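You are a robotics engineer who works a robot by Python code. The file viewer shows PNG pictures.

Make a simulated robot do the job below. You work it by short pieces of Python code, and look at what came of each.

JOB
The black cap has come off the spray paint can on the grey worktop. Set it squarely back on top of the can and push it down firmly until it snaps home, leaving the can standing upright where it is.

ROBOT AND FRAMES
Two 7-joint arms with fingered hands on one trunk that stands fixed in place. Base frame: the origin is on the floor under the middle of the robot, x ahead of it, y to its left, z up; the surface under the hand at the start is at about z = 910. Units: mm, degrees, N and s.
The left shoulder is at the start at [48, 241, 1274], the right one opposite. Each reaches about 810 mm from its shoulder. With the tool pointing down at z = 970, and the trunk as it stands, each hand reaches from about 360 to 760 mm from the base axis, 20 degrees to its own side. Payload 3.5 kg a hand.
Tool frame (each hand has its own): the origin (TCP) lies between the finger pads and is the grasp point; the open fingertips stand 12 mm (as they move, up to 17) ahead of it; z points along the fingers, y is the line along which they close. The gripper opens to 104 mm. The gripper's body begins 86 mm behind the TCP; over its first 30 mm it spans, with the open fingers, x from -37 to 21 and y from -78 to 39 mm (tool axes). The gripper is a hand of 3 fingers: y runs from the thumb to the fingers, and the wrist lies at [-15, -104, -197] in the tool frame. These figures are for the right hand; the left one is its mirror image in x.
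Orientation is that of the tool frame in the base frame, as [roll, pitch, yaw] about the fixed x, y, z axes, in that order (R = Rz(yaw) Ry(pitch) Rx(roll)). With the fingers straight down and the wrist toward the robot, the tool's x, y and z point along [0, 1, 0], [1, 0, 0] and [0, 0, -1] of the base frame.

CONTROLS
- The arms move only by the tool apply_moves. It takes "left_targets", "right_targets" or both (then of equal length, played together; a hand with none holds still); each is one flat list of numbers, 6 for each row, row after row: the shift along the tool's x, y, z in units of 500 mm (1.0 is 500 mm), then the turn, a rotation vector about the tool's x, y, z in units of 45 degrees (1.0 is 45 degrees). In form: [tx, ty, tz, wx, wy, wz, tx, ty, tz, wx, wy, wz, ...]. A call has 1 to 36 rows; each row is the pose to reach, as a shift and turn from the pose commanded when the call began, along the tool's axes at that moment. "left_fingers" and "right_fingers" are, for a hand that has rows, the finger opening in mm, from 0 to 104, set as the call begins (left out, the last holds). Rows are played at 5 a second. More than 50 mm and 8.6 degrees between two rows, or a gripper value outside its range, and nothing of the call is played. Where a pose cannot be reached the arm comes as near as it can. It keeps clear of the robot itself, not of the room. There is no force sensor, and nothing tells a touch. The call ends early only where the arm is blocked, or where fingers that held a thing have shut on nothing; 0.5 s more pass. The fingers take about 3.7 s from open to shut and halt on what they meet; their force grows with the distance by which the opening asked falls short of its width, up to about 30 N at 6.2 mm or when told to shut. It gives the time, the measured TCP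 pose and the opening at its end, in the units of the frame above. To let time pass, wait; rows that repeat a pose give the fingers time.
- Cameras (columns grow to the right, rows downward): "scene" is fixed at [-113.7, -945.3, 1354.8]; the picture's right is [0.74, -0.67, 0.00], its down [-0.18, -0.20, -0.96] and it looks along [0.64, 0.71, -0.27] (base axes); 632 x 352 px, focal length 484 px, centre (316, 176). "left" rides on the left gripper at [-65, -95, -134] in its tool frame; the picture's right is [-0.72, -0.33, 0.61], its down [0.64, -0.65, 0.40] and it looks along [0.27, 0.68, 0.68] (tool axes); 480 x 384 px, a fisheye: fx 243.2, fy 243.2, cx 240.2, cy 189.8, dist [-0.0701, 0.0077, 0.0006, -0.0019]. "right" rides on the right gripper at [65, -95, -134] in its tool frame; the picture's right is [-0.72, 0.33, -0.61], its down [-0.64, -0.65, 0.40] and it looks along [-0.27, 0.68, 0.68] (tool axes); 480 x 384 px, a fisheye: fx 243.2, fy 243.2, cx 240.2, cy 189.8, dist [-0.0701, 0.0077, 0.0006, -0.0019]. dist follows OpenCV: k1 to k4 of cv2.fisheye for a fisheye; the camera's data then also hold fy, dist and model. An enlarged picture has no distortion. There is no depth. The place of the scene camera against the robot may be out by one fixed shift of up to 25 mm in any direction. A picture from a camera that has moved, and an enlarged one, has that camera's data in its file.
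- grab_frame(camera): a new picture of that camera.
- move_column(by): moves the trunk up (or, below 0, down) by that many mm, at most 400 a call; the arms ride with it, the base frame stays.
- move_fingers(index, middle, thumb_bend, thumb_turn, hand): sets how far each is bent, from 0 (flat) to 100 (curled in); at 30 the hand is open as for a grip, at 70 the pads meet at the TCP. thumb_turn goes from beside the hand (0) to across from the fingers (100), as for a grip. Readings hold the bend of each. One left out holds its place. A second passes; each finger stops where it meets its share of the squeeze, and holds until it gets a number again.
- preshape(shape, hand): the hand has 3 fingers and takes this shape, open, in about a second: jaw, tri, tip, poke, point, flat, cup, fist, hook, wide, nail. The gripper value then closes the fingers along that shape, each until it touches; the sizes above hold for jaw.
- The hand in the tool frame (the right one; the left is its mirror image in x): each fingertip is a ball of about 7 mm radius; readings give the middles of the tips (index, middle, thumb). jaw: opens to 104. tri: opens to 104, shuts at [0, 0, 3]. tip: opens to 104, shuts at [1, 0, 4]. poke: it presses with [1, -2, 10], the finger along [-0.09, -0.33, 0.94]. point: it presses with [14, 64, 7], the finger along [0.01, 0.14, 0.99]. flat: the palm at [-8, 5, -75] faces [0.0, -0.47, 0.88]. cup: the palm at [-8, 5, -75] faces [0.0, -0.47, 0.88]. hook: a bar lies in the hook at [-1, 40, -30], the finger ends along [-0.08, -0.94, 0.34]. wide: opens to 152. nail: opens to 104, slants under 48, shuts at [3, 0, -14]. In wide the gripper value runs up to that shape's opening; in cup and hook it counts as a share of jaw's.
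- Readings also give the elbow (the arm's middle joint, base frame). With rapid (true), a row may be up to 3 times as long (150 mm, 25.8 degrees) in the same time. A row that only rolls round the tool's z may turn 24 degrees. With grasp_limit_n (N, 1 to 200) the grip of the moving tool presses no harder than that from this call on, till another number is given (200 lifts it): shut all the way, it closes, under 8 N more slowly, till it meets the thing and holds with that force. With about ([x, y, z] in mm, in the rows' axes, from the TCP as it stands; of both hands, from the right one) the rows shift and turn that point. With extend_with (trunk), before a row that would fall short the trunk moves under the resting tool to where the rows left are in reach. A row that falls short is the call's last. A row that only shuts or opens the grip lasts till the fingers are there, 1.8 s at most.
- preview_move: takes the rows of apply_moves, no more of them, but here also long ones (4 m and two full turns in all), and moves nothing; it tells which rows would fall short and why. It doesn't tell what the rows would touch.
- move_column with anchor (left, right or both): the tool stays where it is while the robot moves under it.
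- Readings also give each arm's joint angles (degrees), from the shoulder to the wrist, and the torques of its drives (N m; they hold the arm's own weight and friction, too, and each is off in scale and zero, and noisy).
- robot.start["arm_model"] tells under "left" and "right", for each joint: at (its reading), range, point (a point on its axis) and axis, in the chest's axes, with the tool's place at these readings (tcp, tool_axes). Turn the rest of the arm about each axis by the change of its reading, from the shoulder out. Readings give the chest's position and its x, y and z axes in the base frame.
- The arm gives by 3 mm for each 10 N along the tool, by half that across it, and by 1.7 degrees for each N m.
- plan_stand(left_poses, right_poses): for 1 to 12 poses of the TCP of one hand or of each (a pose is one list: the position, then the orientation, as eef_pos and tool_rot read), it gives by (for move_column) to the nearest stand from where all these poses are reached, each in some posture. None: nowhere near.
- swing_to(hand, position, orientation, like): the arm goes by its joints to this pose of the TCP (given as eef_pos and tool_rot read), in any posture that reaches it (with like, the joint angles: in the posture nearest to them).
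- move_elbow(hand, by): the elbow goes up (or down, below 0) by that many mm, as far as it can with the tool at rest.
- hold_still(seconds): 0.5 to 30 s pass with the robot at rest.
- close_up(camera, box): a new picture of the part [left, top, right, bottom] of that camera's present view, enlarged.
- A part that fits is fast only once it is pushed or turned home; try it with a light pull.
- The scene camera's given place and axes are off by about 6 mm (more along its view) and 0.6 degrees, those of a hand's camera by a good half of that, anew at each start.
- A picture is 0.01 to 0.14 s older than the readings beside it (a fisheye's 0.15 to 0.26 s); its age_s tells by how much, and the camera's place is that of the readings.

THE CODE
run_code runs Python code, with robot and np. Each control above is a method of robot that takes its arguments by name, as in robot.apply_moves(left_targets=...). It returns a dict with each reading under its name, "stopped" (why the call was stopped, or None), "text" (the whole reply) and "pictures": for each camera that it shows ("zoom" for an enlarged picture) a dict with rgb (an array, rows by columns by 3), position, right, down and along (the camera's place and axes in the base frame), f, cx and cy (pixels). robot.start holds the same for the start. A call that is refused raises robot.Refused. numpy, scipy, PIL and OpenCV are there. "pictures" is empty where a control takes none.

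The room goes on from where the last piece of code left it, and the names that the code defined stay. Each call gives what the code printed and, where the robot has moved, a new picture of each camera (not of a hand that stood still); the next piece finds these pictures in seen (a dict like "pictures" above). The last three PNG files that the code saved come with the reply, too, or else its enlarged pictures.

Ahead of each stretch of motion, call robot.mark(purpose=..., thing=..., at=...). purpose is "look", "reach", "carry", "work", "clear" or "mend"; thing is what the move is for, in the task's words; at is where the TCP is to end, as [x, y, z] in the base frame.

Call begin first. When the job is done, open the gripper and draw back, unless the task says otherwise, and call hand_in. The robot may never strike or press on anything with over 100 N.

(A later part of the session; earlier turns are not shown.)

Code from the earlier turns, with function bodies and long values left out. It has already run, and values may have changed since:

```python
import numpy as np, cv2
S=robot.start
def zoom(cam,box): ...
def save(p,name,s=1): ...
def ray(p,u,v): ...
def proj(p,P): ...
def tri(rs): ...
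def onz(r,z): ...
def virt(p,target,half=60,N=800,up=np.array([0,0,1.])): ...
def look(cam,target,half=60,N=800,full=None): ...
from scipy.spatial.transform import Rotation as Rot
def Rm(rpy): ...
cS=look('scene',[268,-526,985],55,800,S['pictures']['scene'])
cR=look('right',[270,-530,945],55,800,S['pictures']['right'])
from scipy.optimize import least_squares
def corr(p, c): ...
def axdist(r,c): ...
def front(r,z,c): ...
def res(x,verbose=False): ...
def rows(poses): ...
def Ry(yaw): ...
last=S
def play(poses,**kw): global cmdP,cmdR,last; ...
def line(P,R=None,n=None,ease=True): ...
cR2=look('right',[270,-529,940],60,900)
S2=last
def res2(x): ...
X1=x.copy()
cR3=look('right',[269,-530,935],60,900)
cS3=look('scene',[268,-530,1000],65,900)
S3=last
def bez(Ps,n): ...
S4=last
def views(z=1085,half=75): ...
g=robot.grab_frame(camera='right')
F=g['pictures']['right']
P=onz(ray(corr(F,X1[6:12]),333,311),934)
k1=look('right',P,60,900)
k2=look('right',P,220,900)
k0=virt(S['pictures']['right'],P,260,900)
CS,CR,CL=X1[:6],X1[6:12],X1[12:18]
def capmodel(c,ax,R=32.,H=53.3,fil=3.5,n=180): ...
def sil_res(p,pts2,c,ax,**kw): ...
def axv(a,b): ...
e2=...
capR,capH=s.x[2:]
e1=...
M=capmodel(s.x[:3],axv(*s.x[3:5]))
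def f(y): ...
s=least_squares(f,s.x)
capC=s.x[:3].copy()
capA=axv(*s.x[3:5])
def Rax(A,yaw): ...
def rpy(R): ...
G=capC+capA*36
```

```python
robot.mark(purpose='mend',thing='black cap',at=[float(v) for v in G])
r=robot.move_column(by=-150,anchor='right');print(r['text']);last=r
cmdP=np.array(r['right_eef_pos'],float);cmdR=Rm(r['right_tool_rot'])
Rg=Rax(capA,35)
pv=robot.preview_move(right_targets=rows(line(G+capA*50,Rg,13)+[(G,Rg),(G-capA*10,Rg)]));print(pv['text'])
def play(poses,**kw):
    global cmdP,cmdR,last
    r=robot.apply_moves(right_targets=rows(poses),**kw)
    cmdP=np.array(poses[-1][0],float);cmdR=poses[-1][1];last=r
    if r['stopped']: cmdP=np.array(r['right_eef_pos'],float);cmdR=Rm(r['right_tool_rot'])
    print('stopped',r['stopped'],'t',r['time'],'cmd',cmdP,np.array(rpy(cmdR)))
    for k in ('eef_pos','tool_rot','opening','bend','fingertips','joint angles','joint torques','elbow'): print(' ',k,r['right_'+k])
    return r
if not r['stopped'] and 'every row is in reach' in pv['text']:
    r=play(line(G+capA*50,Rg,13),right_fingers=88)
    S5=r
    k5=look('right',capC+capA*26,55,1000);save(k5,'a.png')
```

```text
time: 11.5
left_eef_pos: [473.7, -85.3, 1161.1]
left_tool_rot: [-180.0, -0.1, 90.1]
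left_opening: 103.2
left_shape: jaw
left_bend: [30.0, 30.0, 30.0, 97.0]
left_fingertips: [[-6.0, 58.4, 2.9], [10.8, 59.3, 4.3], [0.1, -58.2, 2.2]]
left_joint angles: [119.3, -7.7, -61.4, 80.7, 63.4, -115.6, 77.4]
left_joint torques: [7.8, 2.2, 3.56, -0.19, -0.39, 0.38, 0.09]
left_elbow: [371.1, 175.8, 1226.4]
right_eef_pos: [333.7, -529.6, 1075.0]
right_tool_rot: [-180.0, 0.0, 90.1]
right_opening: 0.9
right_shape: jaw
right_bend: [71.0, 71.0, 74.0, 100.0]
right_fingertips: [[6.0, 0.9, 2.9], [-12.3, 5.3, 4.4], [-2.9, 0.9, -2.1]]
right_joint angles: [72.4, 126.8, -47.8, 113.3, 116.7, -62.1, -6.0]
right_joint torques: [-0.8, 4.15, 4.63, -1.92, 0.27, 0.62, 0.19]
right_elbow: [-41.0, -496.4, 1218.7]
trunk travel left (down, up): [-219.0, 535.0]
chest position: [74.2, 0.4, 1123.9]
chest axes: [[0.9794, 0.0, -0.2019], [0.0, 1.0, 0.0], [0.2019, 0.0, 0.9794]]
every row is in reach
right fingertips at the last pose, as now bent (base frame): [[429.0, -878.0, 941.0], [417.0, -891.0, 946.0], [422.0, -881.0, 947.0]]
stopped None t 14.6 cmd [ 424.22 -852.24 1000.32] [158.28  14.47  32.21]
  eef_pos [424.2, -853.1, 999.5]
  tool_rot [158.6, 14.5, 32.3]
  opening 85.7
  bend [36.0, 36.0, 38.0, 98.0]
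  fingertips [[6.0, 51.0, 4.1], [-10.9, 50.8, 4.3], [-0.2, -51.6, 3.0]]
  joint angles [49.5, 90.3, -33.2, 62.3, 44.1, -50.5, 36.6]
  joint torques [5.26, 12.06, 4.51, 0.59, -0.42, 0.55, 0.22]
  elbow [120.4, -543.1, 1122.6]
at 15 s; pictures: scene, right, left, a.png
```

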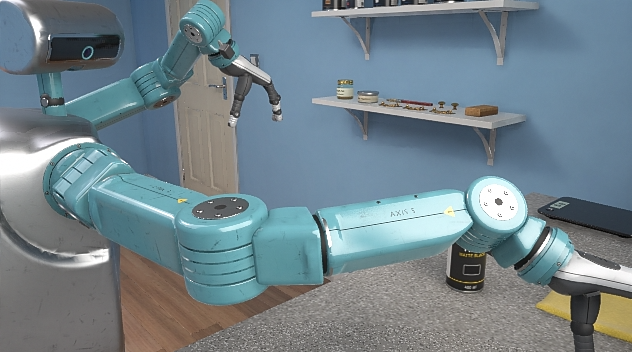

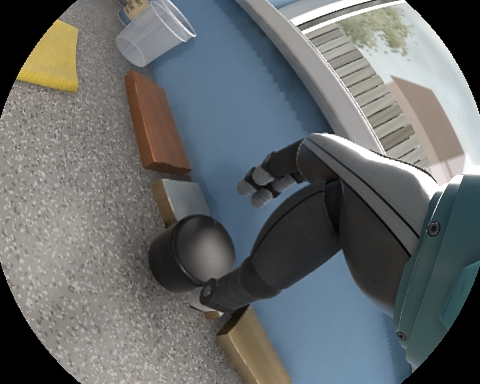

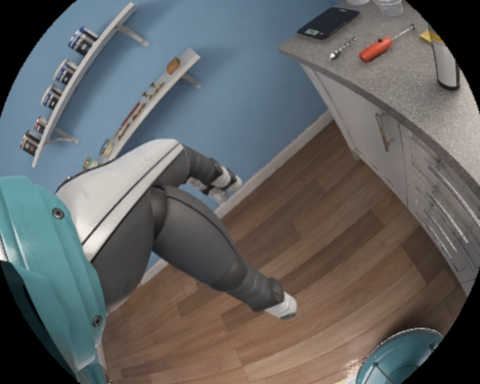

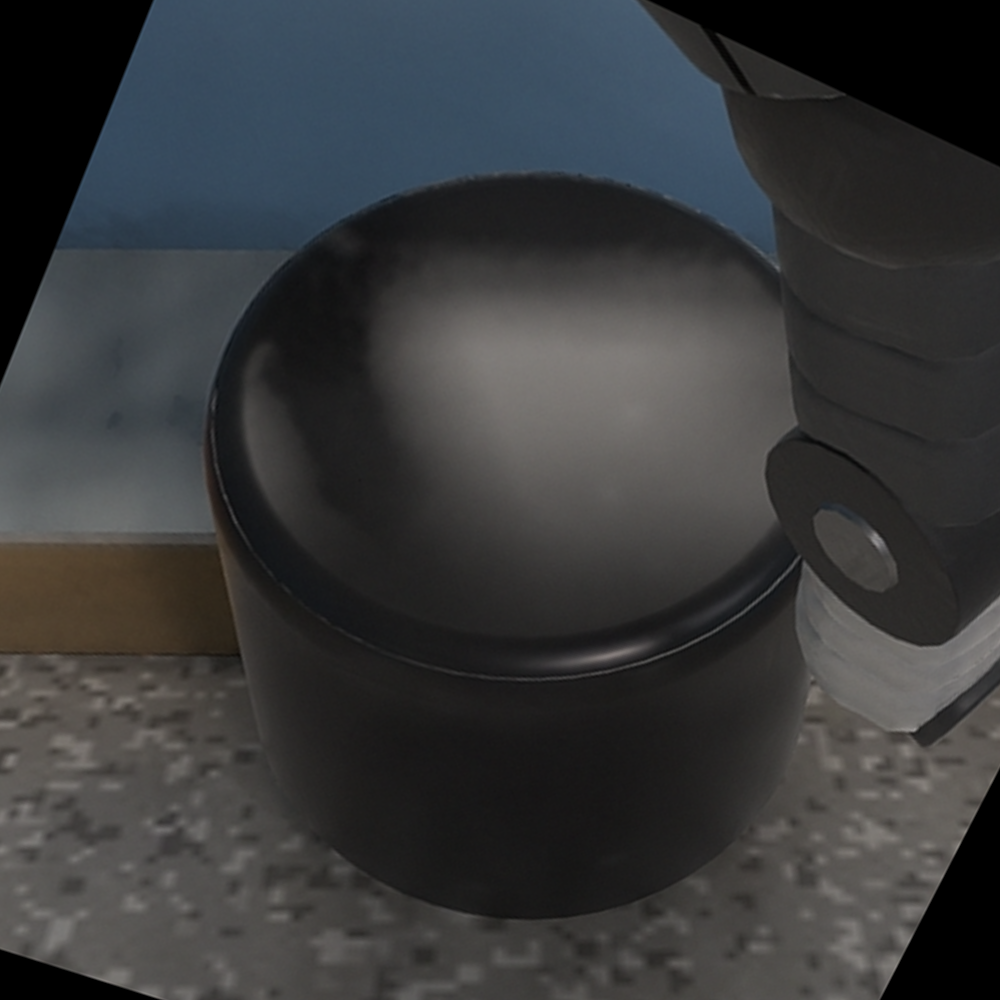

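```python
from scipy.spatial import ConvexHull
from scipy.ndimage import map_coordinates, gaussian_filter
R0=Ry(90)
def cR_(p,st,CRb=None):
    CRb=CR if CRb is None else CRb
    Rr=Rm(st['right_tool_rot'])@R0.T
    return corr(p,np.r_[Rr@CRb[:3],Rr@CRb[3:]])
def capmodel(c,ax,R=32.,H=53.3,fil=3.5,tap=0.,n=120):
    ax=ax/np.linalg.norm(ax);e1=np.cross([0,1,0],ax);e1/=np.linalg.norm(e1);e2=np.cross(ax,e1)
    t=np.linspace(0,2*np.pi,n,endpoint=False);ring=np.cos(t)[:,None]*e1+np.sin(t)[:,None]*e2
    prof=[(R,0)]+[(R-tap-fil+fil*np.cos(a),H-fil+fil*np.sin(a)) for a in np.linspace(0,np.pi/2,4)]
    return np.vstack([c+ring*r+ax*h for r,h in prof])
def edges(p,M,mask=None,w=14,step=14,al=7):
    q=proj(p,M);h=ConvexHull(q);v=q[h.vertices];v=np.vstack([v,v[0]])
    s=np.r_[0,np.cumsum(np.linalg.norm(np.diff(v,axis=0),axis=1))]
    im=np.log(gaussian_filter(p['rgb'].astype(float),(1,1,0))+10)
    out=[]
    for a in np.arange(0,s[-1],step):
        f=lambda a:np.array([np.interp(a%s[-1],s,v[:,i]) for i in (0,1)])
        c=f(a);t=f(a+4)-f(a-4);t/=np.linalg.norm(t);n=np.array([t[1],-t[0]])
        if mask is not None and not mask(*c): continue
        d=np.arange(-w,w+.01,.5)
        Q=c+d[:,None,None]*n+np.arange(-al,al+1)[None,:,None]*t-.5
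        pr=np.stack([map_coordinates(im[...,k],[Q[...,1],Q[...,0]],order=1).mean(1) for k in range(3)],1)
        g=np.linalg.norm(np.gradient(pr,axis=0),axis=1)
        out.append(c+d[g.argmax()]*n)
    return np.array(out)
def draw(p,E=None,M=None,gam=.7):
    im=(255*(p['rgb']/255.)**gam).astype(np.uint8).copy()
    if M is not None:
        for m in (M if isinstance(M,list) else [M]):
            q=proj(p,m)-.5;v=q[ConvexHull(q).vertices];cv2.polylines(im,[(v*16).astype(np.int32)],True,(0,255,0),1,cv2.LINE_AA,4)
    if E is not None:
        for e in E: cv2.circle(im,(int(e[0]),int(e[1])),2,(255,0,0),-1)
    return im
up=np.array([0,0,1.])
Vs=[(corr(cR,CR),None),(corr(cR2,CR),lambda u,v:not(u>615 and v<575)),(corr(cS,CS),lambda u,v:v<625)]
M=capmodel(np.array([269,-530.6,907]),up,32.3,52.5)
Es=[edges(p,M,m) for p,m in Vs]
def f(y):
    r=[]
    for i,((p,m),E) in enumerate(zip(Vs,Es)):
        off=y[6:8] if i==2 else (y[8:10] if i==0 else 0)
        r+=list(sil_res(p,E+off,np.array([y[0],y[1],907]),up,R=y[2],H=y[3],fil=y[4],tap=y[5]))
    return np.r_[r,y[6:10]/1.]
s=least_squares(f,[269,-530.6,32.3,52.5,3,0,0,0,0,0],loss='soft_l1');print(s.x,np.median(abs(s.fun)))
SH=dict(R=s.x[2],H=s.x[3],fil=s.x[4],tap=s.x[5])
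save(draw(Vs[1][0],Es[1],capmodel(np.array([s.x[0],s.x[1],907]),up,**SH)),'b.png')
p5=cR_(k5,S5)
e5=[(205,440),(240,320),(330,228),(430,184),(530,171),(640,186),(750,248),(808,700),(745,830),(650,897),(530,919),(400,893),(300,810),(250,700),(225,570)]
s=least_squares(lambda y:sil_res(p5,e5,y[:3],axv(*y[3:5]),**SH),np.r_[capC,0,26]);print(s.x,s.fun)
E5=edges(p5,capmodel(s.x[:3],axv(*s.x[3:5]),**SH),lambda u,v:not(u>760 and v<700),w=10)
p1=corr(k1,CR);E1=edges(p1,capmodel(capC,capA,R=capR,H=capH),None,w=10)
s=least_squares(lambda y:sil_res(p5,E5,y[:3],axv(*y[3:5]),**SH),s.x,loss='soft_l1');print('k5',s.x,np.median(abs(s.fun)))
y5=s.x.copy()
s1=least_squares(lambda y:sil_res(p1,E1,y[:3],axv(*y[3:5]),**SH),s.x,loss='soft_l1');print('k1',s1.x,np.median(abs(s1.fun)))
save(draw(p5,E5,capmodel(y5[:3],axv(*y5[3:5]),**SH)),'a.png')
def intool(c,A,st,h=34):
    R=Rm(st['right_tool_rot']);return R.T@(c+A*h-np.array(st['right_eef_pos'])),np.degrees(R.T@A)[:2]
print(intool(y5[:3],axv(*y5[3:5]),S5))
# earlier grip
p3=corr(cR3,CR);E3=edges(p3,capmodel(np.array([268.5,-531,907]),up,**SH),lambda u,v:(u<400 or (v>720 and u<590)),w=16)
s3=least_squares(lambda y:sil_res(p3,E3,y[:3],axv(*y[3:5]),**SH),[269,-531,907,0,0],loss='soft_l1');print('grip1',s3.x,np.median(abs(s3.fun)),intool(s3.x[:3],axv(*s3.x[3:5]),S3))
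```

```text
[ 269.34 -530.82   32.63   52.03    3.88    0.54    3.29    3.82   -0.88
   -3.91] 0.4287807624073139
[ 421.17 -883.92  923.66    0.06   24.62] [-1.22  0.15  0.65  0.72  0.63  1.4  -4.3   2.35  0.68  0.51 -1.97  0.7
 -1.36  2.82 -0.68]
k5 [ 421.2  -884.8   922.37    0.37   22.69] 1.1518705198314763
k1 [ 424.61 -889.73  922.98   -0.57   25.98] 1.2342582169780378
(array([-0.44, -4.06, 49.3 ]), array([-1.52,  2.55]))
grip1 [ 271.19 -531.44  906.76    0.2     1.17] 1.121568032623621 (array([-1.46,  2.21,  3.65]), array([1.27, 0.21]))
at 15 s; pictures: b.png, a.png
```

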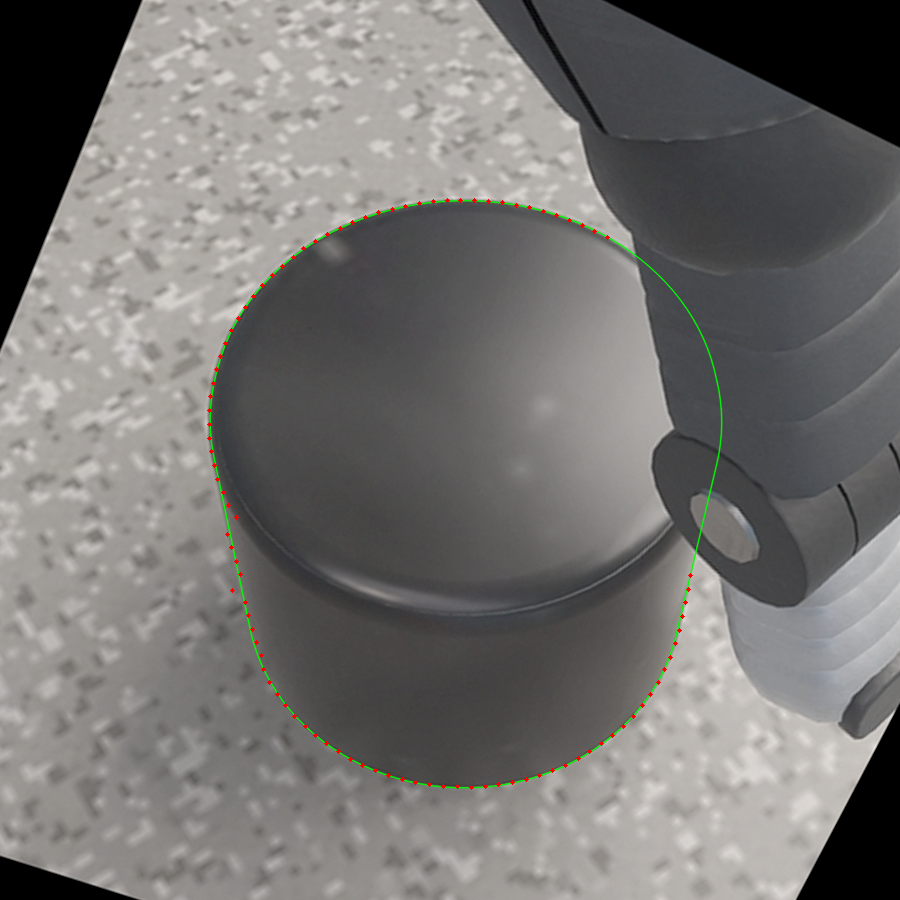

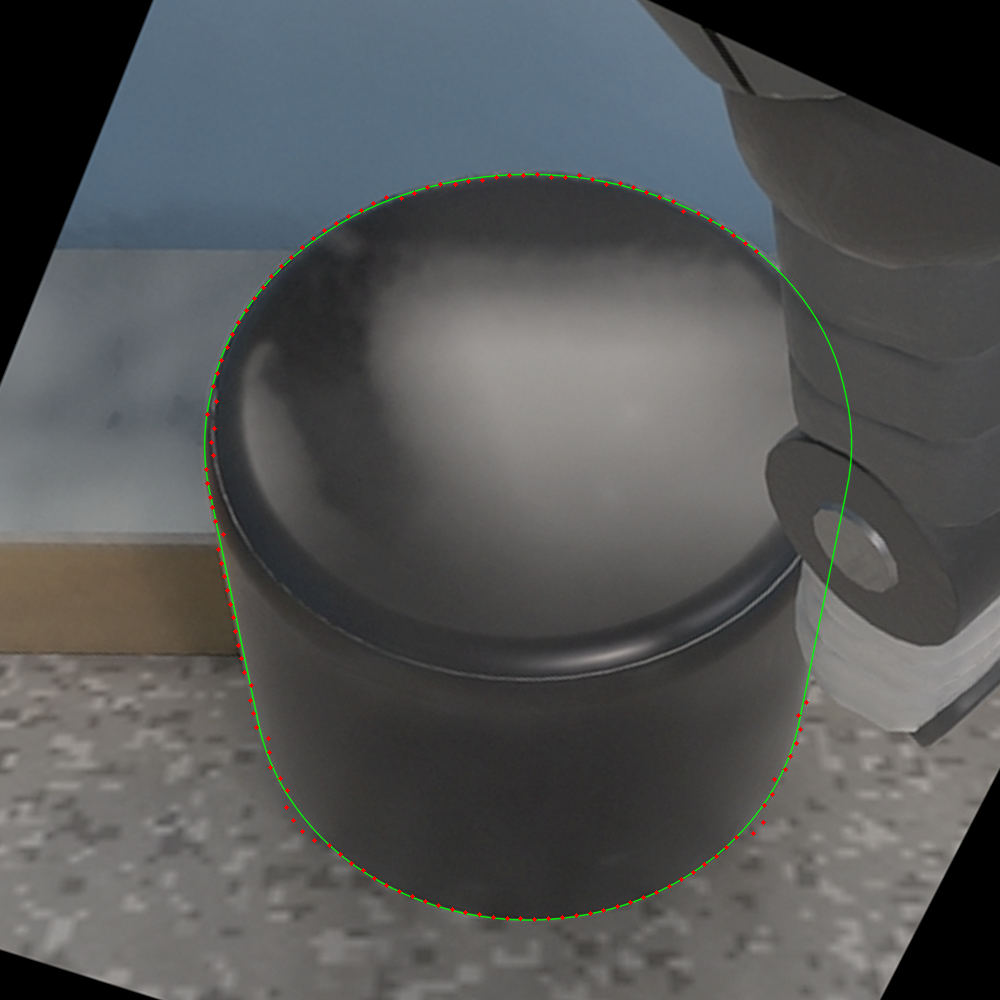

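```python
def circ(c,ax,r,h,n=240):
    ax=ax/np.linalg.norm(ax);e1=np.cross([0,1,0],ax);e1/=np.linalg.norm(e1);e2=np.cross(ax,e1)
    t=np.linspace(0,2*np.pi,n,endpoint=False);return c+ax*h+r*(np.cos(t)[:,None]*e1+np.sin(t)[:,None]*e2)
def hres(p,E,M):
    Q=ConvexHull(proj(p,M)).equations;return (np.array(E)@Q[:,:2].T+Q[:,2]).max(1)
def ridge(p,M,mask,w=7,step=12,al=5,sign=1):
    q=proj(p,M);v=q[ConvexHull(q).vertices];v=np.vstack([v,v[0]])
    s=np.r_[0,np.cumsum(np.linalg.norm(np.diff(v,axis=0),axis=1))]
    g=p['rgb'].astype(float).mean(2);im=sign*(gaussian_filter(g,1)-gaussian_filter(g,2.5));out=[]
    f=lambda a:np.array([np.interp(a%s[-1],s,v[:,i]) for i in (0,1)])
    for a in np.arange(0,s[-1],step):
        c=f(a);t=f(a+4)-f(a-4);t/=np.linalg.norm(t);n=np.array([t[1],-t[0]])
        if not mask(*c): continue
        d=np.arange(-w,w+.01,.25);Q=c+d[:,None,None]*n+np.arange(-al,al+1)[None,:,None]*t-.5
        pr=map_coordinates(im,[Q[...,1],Q[...,0]],order=1).mean(1)
        if pr.max()>1.0: out.append(c+d[pr.argmax()]*n)
    return np.array(out)
c0=np.array([269.34,-530.82,907]);p2=corr(cR2,CR)
sm=[(230,485),(265,535),(400,605),(460,612),(520,608),(600,583),(660,540)]
s=least_squares(lambda y:hres(p2,sm,circ(c0,up,*y)),[31,51]);print(s.x,s.fun)
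G2=ridge(p2,circ(c0,up,*s.x),lambda u,v:v>430 and u<665)
s=least_squares(lambda y:hres(p2,G2,circ(c0,up,*y)),s.x,loss='soft_l1');print(s.x,s.fun);SEAM=s.x.copy()
sm5=[(213,440),(225,505),(280,585),(350,635),(440,670),(530,680),(620,671),(720,630),(790,565)]
s=least_squares(lambda y:np.r_[sil_res(p5,e5,y[:3],axv(*y[3:5]),**SH),hres(p5,sm5,circ(y[:3],axv(*y[3:5]),*SEAM))],y5,loss='soft_l1');print(s.x)
G5=ridge(p5,circ(s.x[:3],axv(*s.x[3:5]),*SEAM),lambda u,v:v>400 and not(u>760 and v<565))
E5b=E5[~((E5[:,0]<245)&(E5[:,1]>380))]
s=least_squares(lambda y:np.r_[sil_res(p5,np.vstack([E5b,e5]),y[:3],axv(*y[3:5]),**SH),hres(p5,G5,circ(y[:3],axv(*y[3:5]),*SEAM))],s.x,loss='soft_l1');print(s.x,np.median(abs(s.fun)),s.fun[-len(G5):])
y5=s.x.copy();M=capmodel(y5[:3],axv(*y5[3:5]),**SH);lo=M[M[:,2].argmin()];print('low',lo)
for zt in (lo[2],907):
    b=onz(ray(p5,150,654),zt);o,d=ray(p5,150,538);t=o+d*(b[1]-0.5-o[1])/d[1];l=onz(ray(p5,530,919),zt)
    print(b,t,l,np.degrees(np.arctan2(t[2]-zt,l[1]-t[1])))
print(intool(y5[:3],axv(*y5[3:5]),S5))
```

```text
[31.88 53.63] [-0.52  1.59 -0.19 -0.45 -0.06  0.64 -1.01]
[32.28 55.28] [-5.02  5.03  4.57  2.34  0.11 -2.54 -1.73 -0.96 -0.21  0.31  1.28  1.71
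  2.4   2.59  3.2   3.6   3.97  4.54  4.64  5.2   5.5  -1.2   5.56 -0.68
 -0.44  0.04 -0.26 -0.3  -2.13 -1.96 -2.3  -2.69 -2.3  -3.2  -2.9  -3.81
 -4.25  2.74  2.01  1.5   0.47  0.15 -0.93 -1.78 -2.65 -3.54]
[ 421.17 -883.93  923.43   -0.09   23.7 ]
[ 421.19 -884.7   922.72    0.19   23.57] 1.349491188104686 [ 9.65 -3.65 -3.79 -3.9  -3.24 -2.9  -2.49 -1.84 -1.75 -1.35 -0.7  -0.59
 -0.47  0.18  0.07  0.41  0.8   0.95  0.84  1.43  1.08  1.22  1.62  1.47
  1.61  1.51  1.66  1.28  1.41  1.57  1.22  1.09  0.99  0.9   0.81  1.19
  0.36 -0.23 -0.33 -0.66  0.02 -1.32 -0.88 -1.44 -3.56 -2.86 -4.4  -5.44
 -5.71 -7.23 -8.23 -8.48 -8.47  5.58  4.59  2.66 -0.82 -2.98 -4.37 -7.83
 -7.95]
low [ 421.15 -854.8   909.67]
[ 470.34 -902.24  909.67] [ 468.72 -902.74  927.57] [ 420.8  -854.97  909.67] 20.531864734422655
[ 471.15 -905.73  907.  ] [ 469.5  -906.23  925.19] [ 420.79 -857.67  907.  ] 20.54090472617953
(array([-0.27, -4.49, 48.92]), array([-1.16,  1.74]))
at 15 s; pictures: none, as the robot has not moved
```

```python
tips3=np.array(S3['right_eef_pos'])+np.array(S3['right_fingertips'])@Rm(S3['right_tool_rot']).T
ims=[]
for p in (corr(cS3,CS),corr(cR3,CR)):
    im=draw(p,None,capmodel(c0,up,**SH))
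    for T in tips3:
        q=proj(p,T)[0];rr=7*p['f']/np.linalg.norm(T-p['position'])
        cv2.circle(im,(int(q[0]),int(q[1])),int(rr),(255,0,0),1,cv2.LINE_AA)
    ims.append(im)
save(ims[0],'a.png');save(ims[1],'b.png')
```

```text
at 15 s; pictures: a.png, b.png
```

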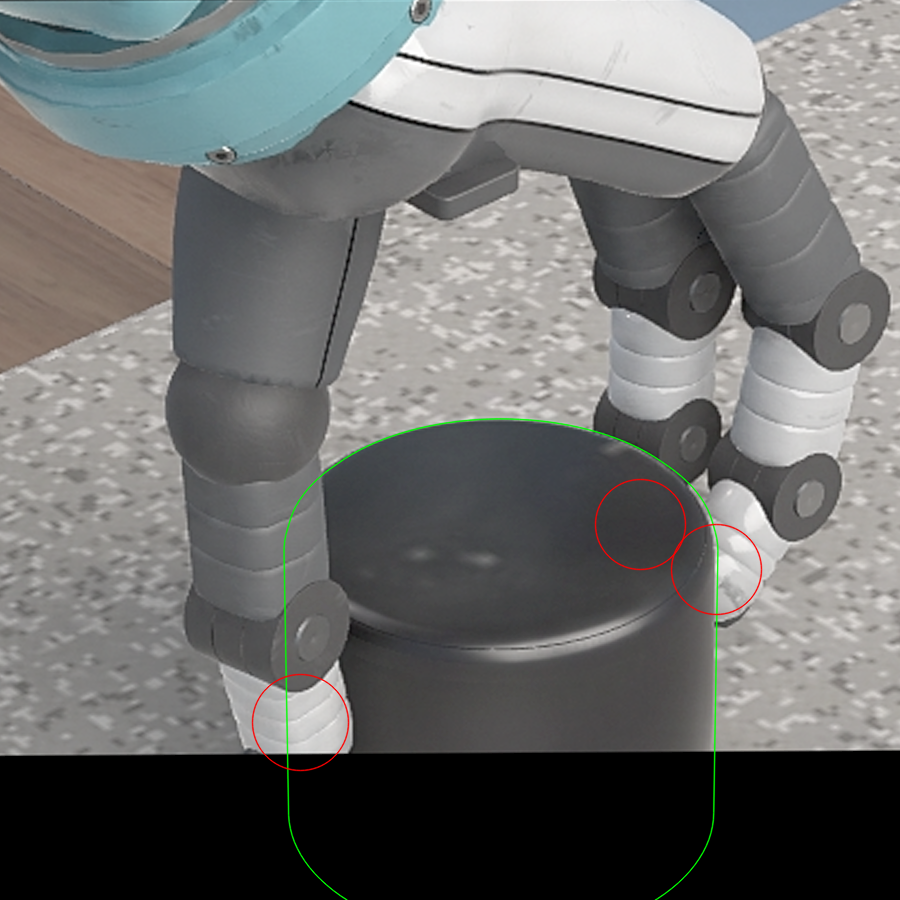

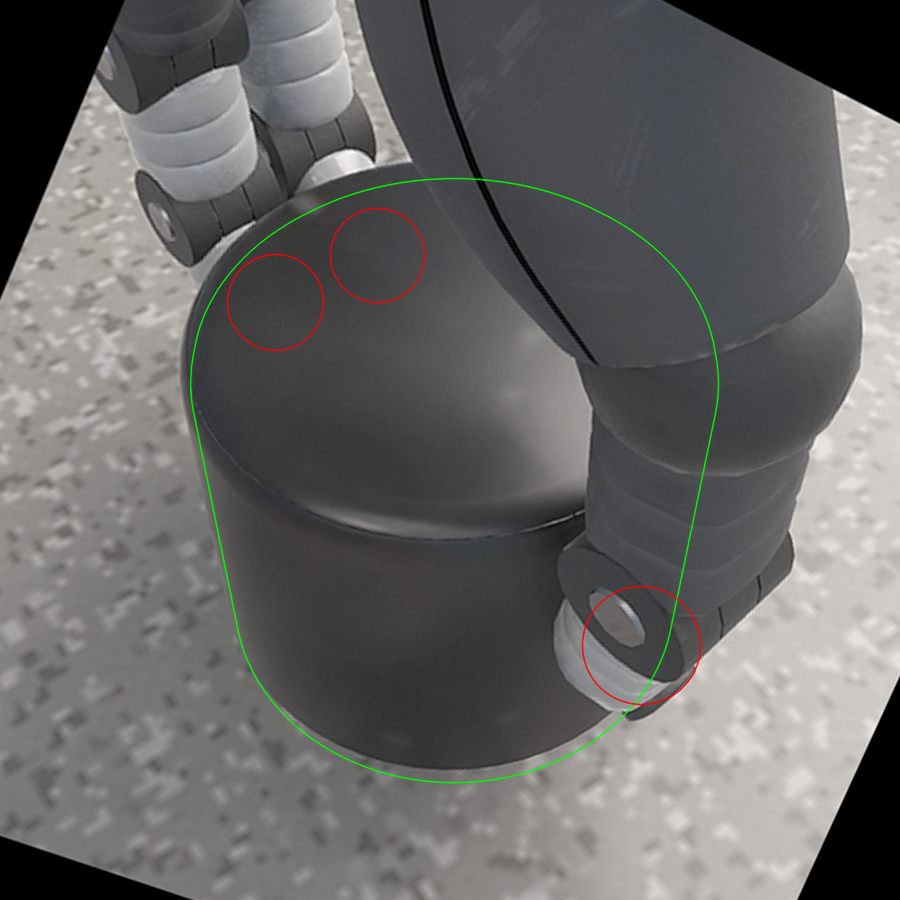

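```python
capC=np.array([421.2,-884.3,923.1]);capA=axv(0,23.7)
Rg=Rax(capA,35)
G=capC+capA*36+Rg@np.array([1.0,0,0])
off=np.array(S5['right_eef_pos'])-cmdP;print(G,off)
robot.mark(purpose='mend',thing='black cap',at=[float(v) for v in G])
r=play(line(G-off,Rg,5),right_fingers=78,grasp_limit_n=5)
S6=r
k6=look('right',capC+capA*26,55,1000);p6=cR_(k6,S6)
save(draw(p6,None,[capmodel(capC,capA,**SH)]),'a.png')
```

```text
[ 422.02 -869.3   955.83] [-0.02 -0.86 -0.82]
stopped None t 15.9 cmd [ 422.04 -868.45  956.65] [160.22  13.33  32.67]
  eef_pos [422.1, -868.8, 954.6]
  tool_rot [160.4, 13.4, 32.8]
  opening 79.3
  bend [40.0, 40.0, 39.0, 99.0]
  fingertips [[5.9, 46.1, 3.6], [-11.7, 45.8, 4.1], [-0.1, -46.4, 2.9]]
  joint angles [48.5, 85.7, -33.6, 53.5, 45.9, -44.5, 32.7]
  joint torques [5.45, 12.17, 4.01, 0.58, -0.34, 0.63, 0.22]
  elbow [134.4, -540.7, 1106.2]
at 16 s; pictures: scene, right, a.png
```

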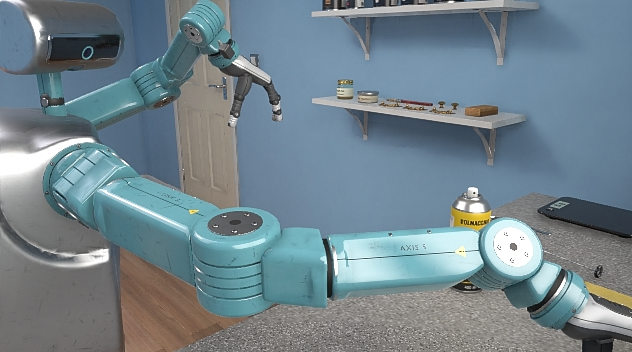

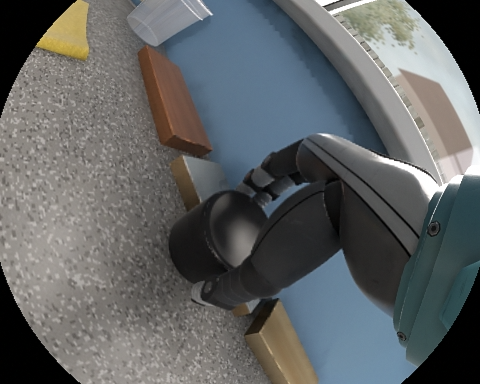

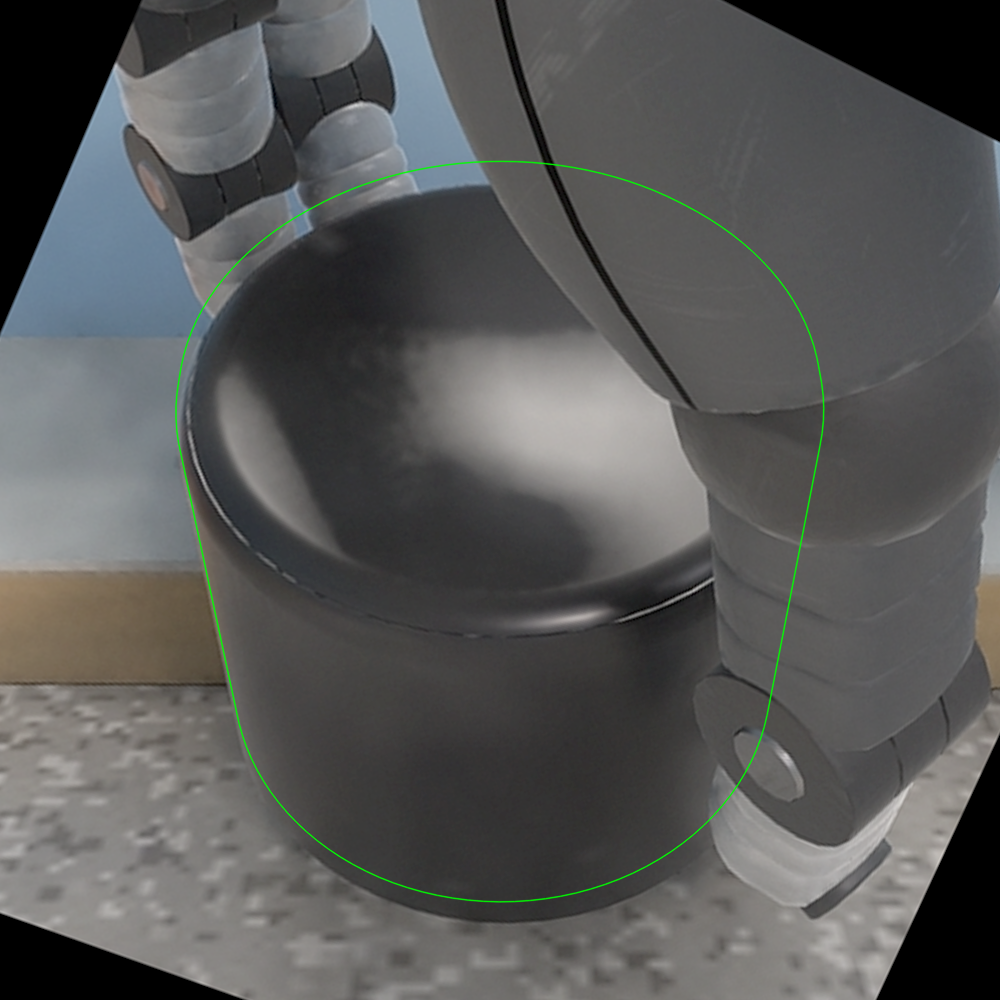

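```python
g=robot.grab_frame(camera='right');print({a:b for a,b in g['pictures']['right'].items() if a!='rgb'},k6['position'])
k6b=look('right',capC+capA*26,55,1000);p6=cR_(k6b,S6)
save(draw(p6,None,[capmodel(capC,capA,**SH)]),'a.png')
```

```text
{'position': array([ 419.2, -710.4, 1031. ]), 'right': array([-0.4 , -0.38,  0.84]), 'down': array([-0.9 , -0.01, -0.44]), 'along': array([ 0.17, -0.93, -0.33]), 'f': 243.2, 'cx': 240.2, 'cy': 189.8, 'fy': 243.2, 'dist': array([-0.07,  0.01,  0.  , -0.  ]), 'model': 'fisheye', 'age_s': 0.199} [ 419.2 -710.4 1031. ]
at 16 s; pictures: a.png
```

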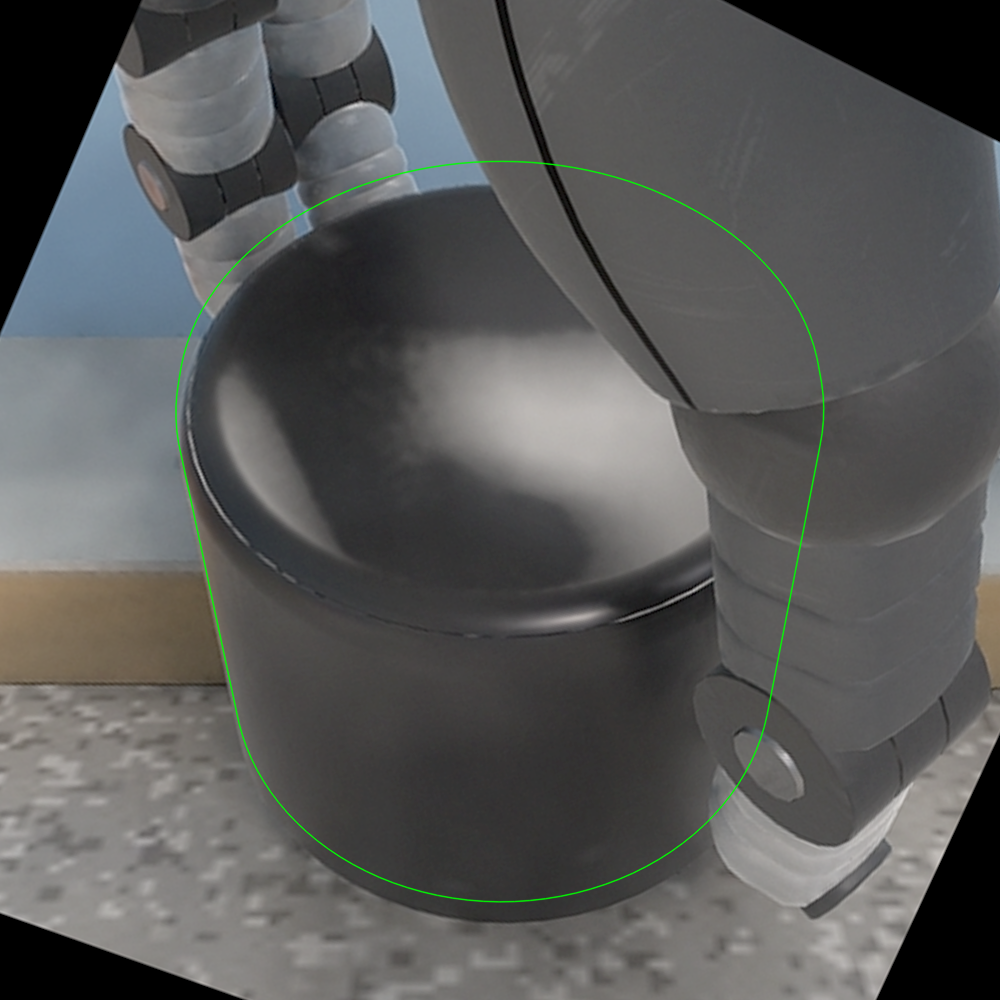

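```python
SEAM=np.array([31.88,53.63])
e6=[(184,430),(195,358),(222,303),(270,258),(320,226),(400,196),(470,185),(195,530),(215,630),(235,720),(270,808),(330,868),(410,908),(500,922),(590,910),(660,878),(705,843)]
sm6=[(189,430),(203,485),(235,533),(290,580),(470,635),(560,632),(630,617),(710,581)]
def fit6(y): return np.r_[sil_res(p6,e6,y[:3],axv(*y[3:5]),**SH),hres(p6,sm6,circ(y[:3],axv(*y[3:5]),*SEAM))]
s=least_squares(fit6,np.r_[capC,0,23.7],loss='soft_l1');print(s.x,s.fun,intool(s.x[:3],axv(*s.x[3:5]),S6))
E6=edges(p6,capmodel(s.x[:3],axv(*s.x[3:5]),**SH),lambda u,v:(u<470 and not 350<v<560) or (v>835 and u<700),w=6)
e6=np.vstack([e6,E6])
s=least_squares(fit6,s.x,loss='soft_l1');print(s.x,np.median(abs(s.fun)),intool(s.x[:3],axv(*s.x[3:5]),S6))
save(draw(p6,E6,[capmodel(s.x[:3],axv(*s.x[3:5]),**SH)]),'a.png')
for p,st in ((cR,S),(cR2,S2),(cR3,S3),(k1,S4),(k5,S5),(k6,S6)):
    print(Rm(st['right_tool_rot']).T@(p['position']-np.array(st['right_eef_pos'])))
```

```text
[ 421.25 -883.7   920.82   -0.63   23.59] [ -2.96  -0.47   2.58   0.38   0.7   -0.04  -0.62   1.79   1.72  -0.31
  -0.57  -0.61   0.38   0.59   0.9   -0.2   -0.21 -10.35  -3.44   0.07
   2.6    1.24   0.11  -0.46  -2.12] (array([-1.05, -0.57,  2.92]), array([-0.56, -0.39]))
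[ 421.06 -883.45  920.8    -0.34   23.47] 0.9388786140651746 (array([-0.97, -0.72,  2.84]), array([-0.41, -0.14]))
[  66.    -95.99 -133.79]
[  65.1   -95.69 -134.99]
[  66.3   -94.58 -134.18]
[  65.41  -97.42 -134.92]
[  63.74  -95.94 -133.74]
[  63.39  -95.5  -133.41]
at 16 s; pictures: a.png
```

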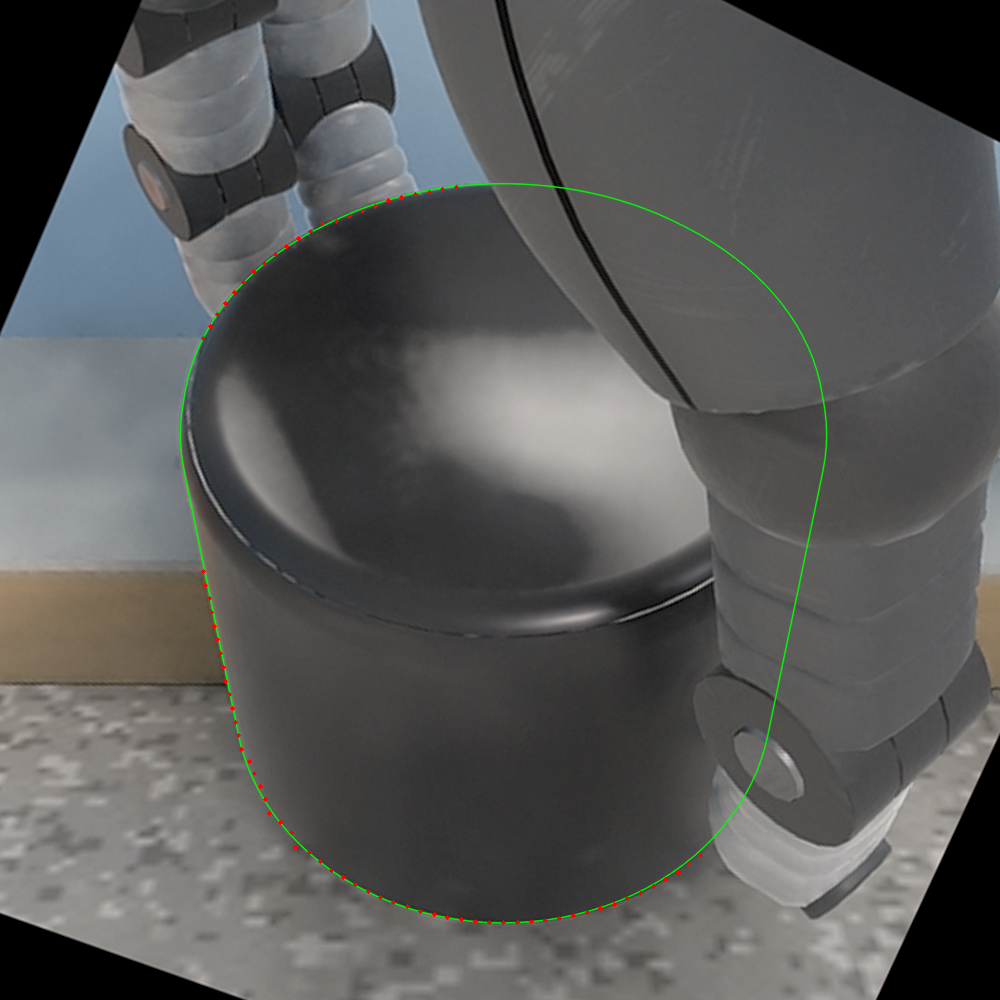

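```python
def axes(p): return np.array([p['right'],p['down'],p['along']]).T
F2=corr(S2['pictures']['right'],CR);R2=Rm(S2['right_tool_rot'])
print(S2['pictures']['right']['position'],cR2['position'])
camT_p=R2.T@(corr(cR2,CR)['position']-np.array(S2['right_eef_pos']));camT_R=R2.T@axes(F2)
def fixcam(v,full,P,R):
    Q=R@camT_R@np.linalg.inv(axes(full));q=dict(v);q['position']=np.array(P)+R@camT_p
    for k in ('right','down','along'): q[k]=Q@v[k]
    return q
p6=fixcam(k6b,g['pictures']['right'],S6['right_eef_pos'],Rm(S6['right_tool_rot']))
s=least_squares(fit6,s.x,loss='soft_l1');t6=intool(s.x[:3],axv(*s.x[3:5]),S6);print(s.x,t6)
dx=float(np.clip(t6[0][0]+0.7,-2,2));print(dx)
r=play([(cmdP+cmdR@np.array([dx,0,0]),cmdR)],right_fingers=0,grasp_limit_n=5)
S7=r
def handview(st,tp=(0,0,12),half=55,N=1000):
    full=robot.grab_frame(camera='right')['pictures']['right'];P=np.array(st['right_eef_pos']);R=Rm(st['right_tool_rot'])
    v=look('right',P+R@np.array(tp,float),half,N,full)
    return fixcam(v,full,P,R)
p7=handview(S7);save(draw(p7,None,[capmodel(s.x[:3],axv(*s.x[3:5]),**SH)]),'a.png')
```

```text
Traceback (most recent call last):
  File "code26", line 3, in <module>
    F2=corr(S2['pictures']['right'],CR);R2=Rm(S2['right_tool_rot'])
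            ~~~~~~~~~~~~~~^^^^^^^^^
KeyError: 'right'
at 16 s; pictures: none, as the robot has not moved
```

```python
def axes(p): return np.array([p['right'],p['down'],p['along']]).T
R2=Rm(S2['right_tool_rot'])
camT_p=R2.T@(corr(cR2,CR)['position']-np.array(S2['right_eef_pos']))
camT_R=Rm(S['right_tool_rot']).T@axes(corr(S['pictures']['right'],CR))
for full,st in ((F,S4),(g['pictures']['right'],S6)):
    print(np.degrees(Rot.from_matrix(Rm(st['right_tool_rot']).T@axes(cR_(full,st))@camT_R.T).as_rotvec()))
def fixcam(v,full,P,R):
    Q=R@camT_R@np.linalg.inv(axes(full));q=dict(v);q['position']=np.array(P)+R@camT_p
    for k in ('right','down','along'): q[k]=Q@v[k]
    return q
p6=fixcam(k6b,g['pictures']['right'],S6['right_eef_pos'],Rm(S6['right_tool_rot']))
s=least_squares(fit6,s.x,loss='soft_l1');t6=intool(s.x[:3],axv(*s.x[3:5]),S6);print(s.x,t6)
y6=s.x.copy()
dx=float(np.clip(t6[0][0]+0.7,-2,2));print(dx)
r=play([(cmdP+cmdR@np.array([dx,0,0]),cmdR)],right_fingers=0,grasp_limit_n=5)
S7=r
def handview(st,tp=(0,0,12),half=55,N=1000):
    full=robot.grab_frame(camera='right')['pictures']['right'];P=np.array(st['right_eef_pos']);R=Rm(st['right_tool_rot'])
    v=look('right',P+R@np.array(tp,float),half,N,full)
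    return fixcam(v,full,P,R)
p7=handview(S7);save(draw(p7,None,[capmodel(y6[:3],axv(*y6[3:5]),**SH)]),'a.png')
```

```text
[-0.04 -0.02 -0.09]
[-0.09  0.01  0.04]
[ 422.26 -881.64  921.58   -0.28   23.4 ] (array([ 0.77, -1.09,  1.4 ]), array([-0.41, -0.04]))
1.4738813889471274
stopped None t 16.5 cmd [ 423.25 -867.67  956.31] [160.22  13.33  32.67]
  eef_pos [423.4, -868.5, 955.1]
  tool_rot [160.3, 13.5, 32.7]
  opening 68.3
  bend [44.0, 46.0, 43.0, 99.0]
  fingertips [[6.5, 40.7, 3.4], [-10.6, 38.2, 4.3], [-0.2, -42.0, 2.7]]
  joint angles [49.0, 85.2, -33.4, 53.2, 45.4, -44.8, 32.4]
  joint torques [5.71, 12.08, 4.22, 0.67, -0.22, 0.6, 0.22]
  elbow [138.6, -538.2, 1103.3]
at 17 s; pictures: scene, right, a.png
```

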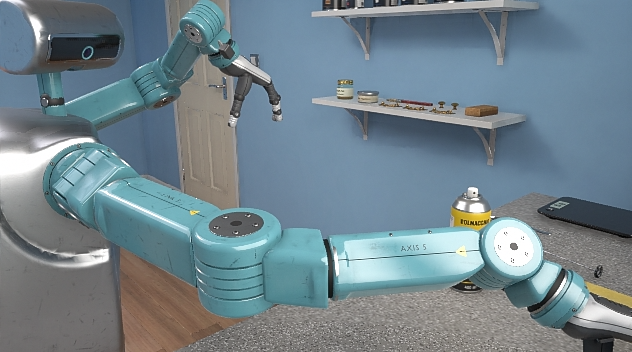

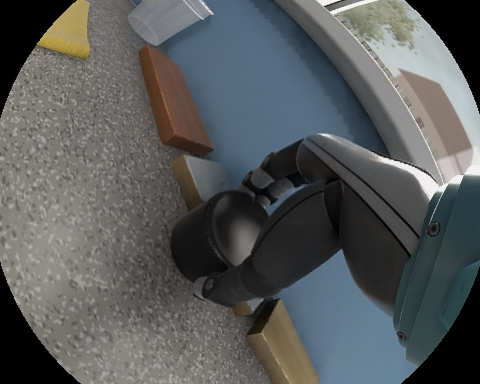

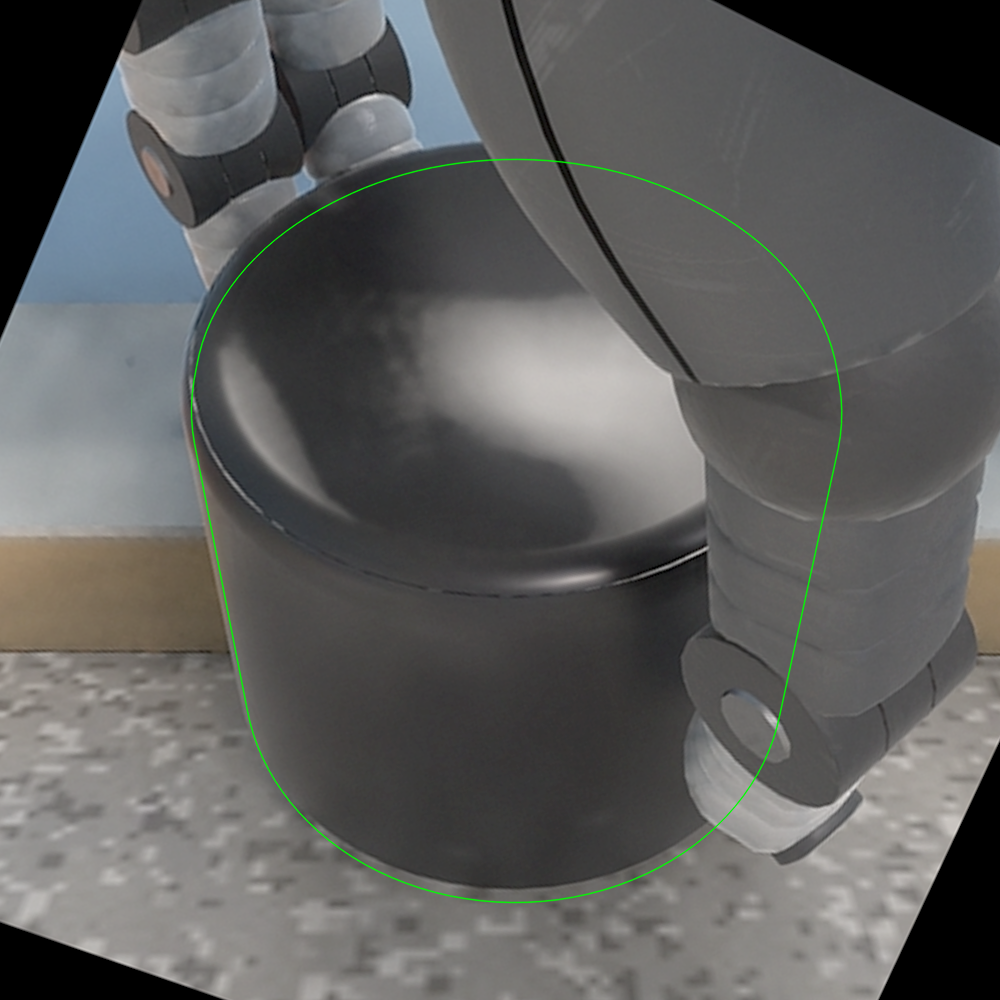

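```python
def capfit(p,st,c,A,w=20,it=3):
    y=np.r_[c,np.degrees(np.arctan2(A[0],A[2])),np.degrees(np.arctan2(A[1],A[2]))]
    for ww in (w,8,5)[:it]:
        E=edges(p,capmodel(y[:3],axv(*y[3:5]),**SH),lambda u,v:(u<470 and not 330<v<520) or (v>820 and u<690),w=ww)
        s=least_squares(lambda y:sil_res(p,E,y[:3],axv(*y[3:5]),**SH),y,loss='soft_l1');y=s.x
    print('fit',y,np.median(abs(s.fun)),intool(y[:3],axv(*y[3:5]),st))
    return y,E
y7,E7=capfit(p7,S7,y6[:3]+[0.7,-1,1],axv(*y6[3:5]))
robot.mark(purpose='carry',thing='black cap',at=[592,-543,1092])
r=play(line(cmdP+capA*18,None,4));S8=r
p8=handview(S8)
y8,E8=capfit(p8,S8,y7[:3]+np.array(S8['right_eef_pos'])-S7['right_eef_pos'],axv(*y7[3:5]))
save(draw(p8,E8,[capmodel(y8[:3],axv(*y8[3:5]),**SH)]),'a.png')
```

```text
fit [ 422.85 -881.5   923.92   -0.08   24.59] 1.0810028928289057 (array([ 0.18, -1.29, -0.22]), array([ 0.3 , -0.84]))
stopped None t 18.0 cmd [ 423.25 -860.44  972.8 ] [160.22  13.33  32.67]
  eef_pos [422.7, -861.3, 971.6]
  tool_rot [160.4, 13.5, 32.8]
  opening 60.3
  bend [48.0, 48.0, 46.0, 99.0]
  fingertips [[6.3, 35.8, 3.9], [-10.4, 35.2, 4.0], [1.3, -39.2, 2.2]]
  joint angles [48.8, 87.5, -33.0, 56.9, 45.9, -47.4, 33.7]
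  joint torques [6.26, 11.63, 4.74, 0.12, -0.38, 0.47, 0.16]
  elbow [129.9, -543.5, 1112.8]
fit [ 422.7  -873.04  939.73   -1.72   20.66] 0.5333158441884507 (array([-0.63, -0.76, -0.03]), array([-3.18,  1.41]))
at 18 s; pictures: scene, right, a.png
```

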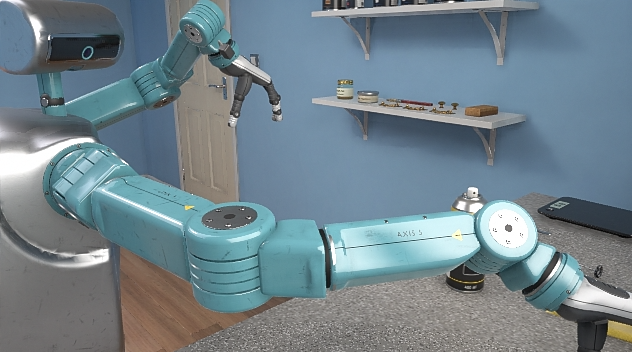

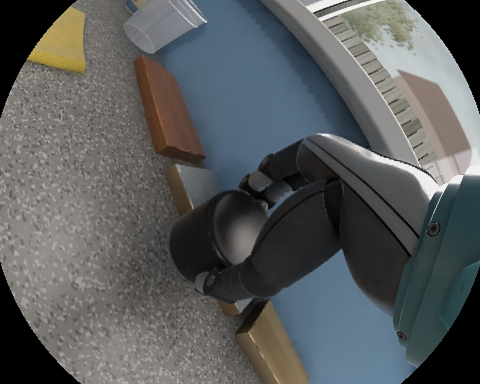

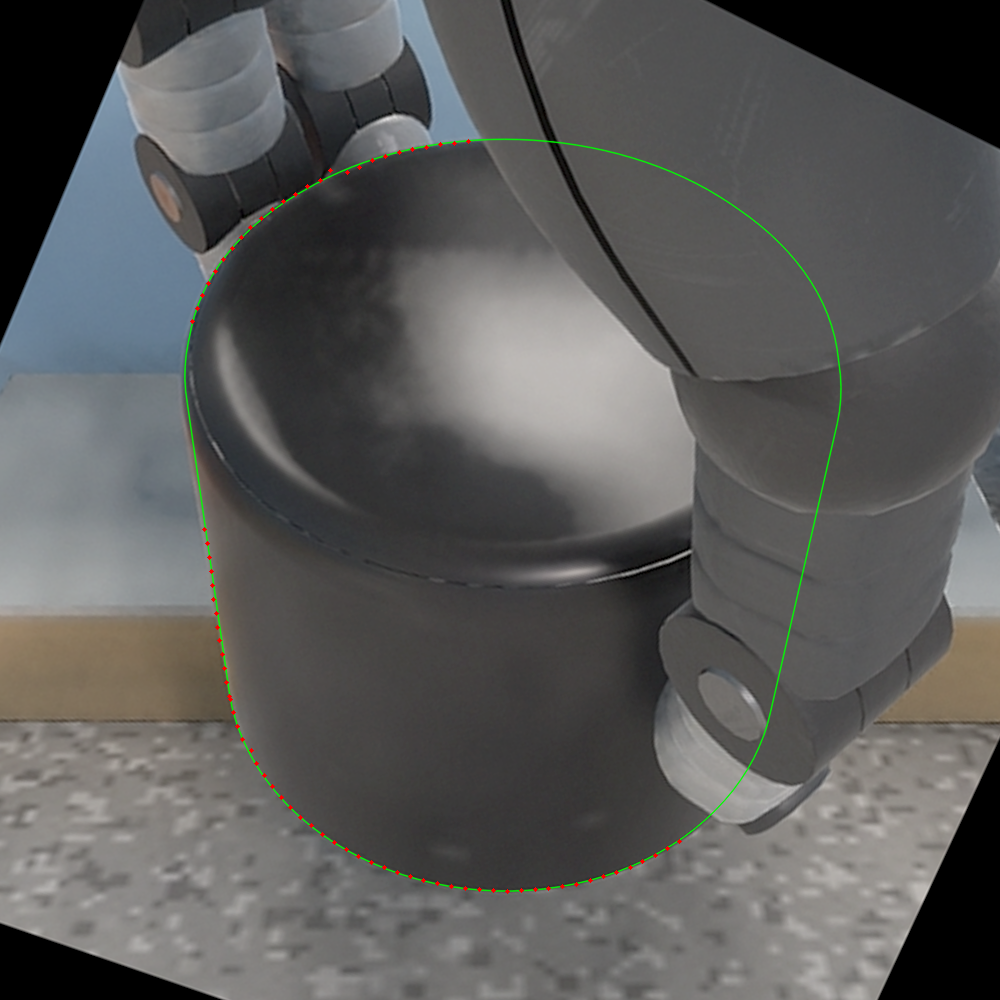

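```python
r=robot.hold_still(seconds=1.0);S9=r
for k in ('time','right_eef_pos','right_opening','right_bend','right_fingertips'):print(k,r[k])
p9=handview(S9)
y9,E9=capfit(p9,S9,y8[:3],axv(*y8[3:5]))
save(draw(p9,E9,[capmodel(y9[:3],axv(*y9[3:5]),**SH)]),'a.png')
```

```text
time 19.0
right_eef_pos [422.8, -861.3, 971.6]
right_opening 60.3
right_bend [48.0, 48.0, 46.0, 99.0]
right_fingertips [[6.3, 35.8, 3.9], [-10.4, 35.2, 4.0], [1.3, -39.2, 2.2]]
fit [ 422.76 -872.97  939.73   -1.71   20.58] 0.533746512712753 (array([-0.65, -0.79, -0.05]), array([-3.22,  1.48]))
at 19 s; pictures: scene, a.png
```

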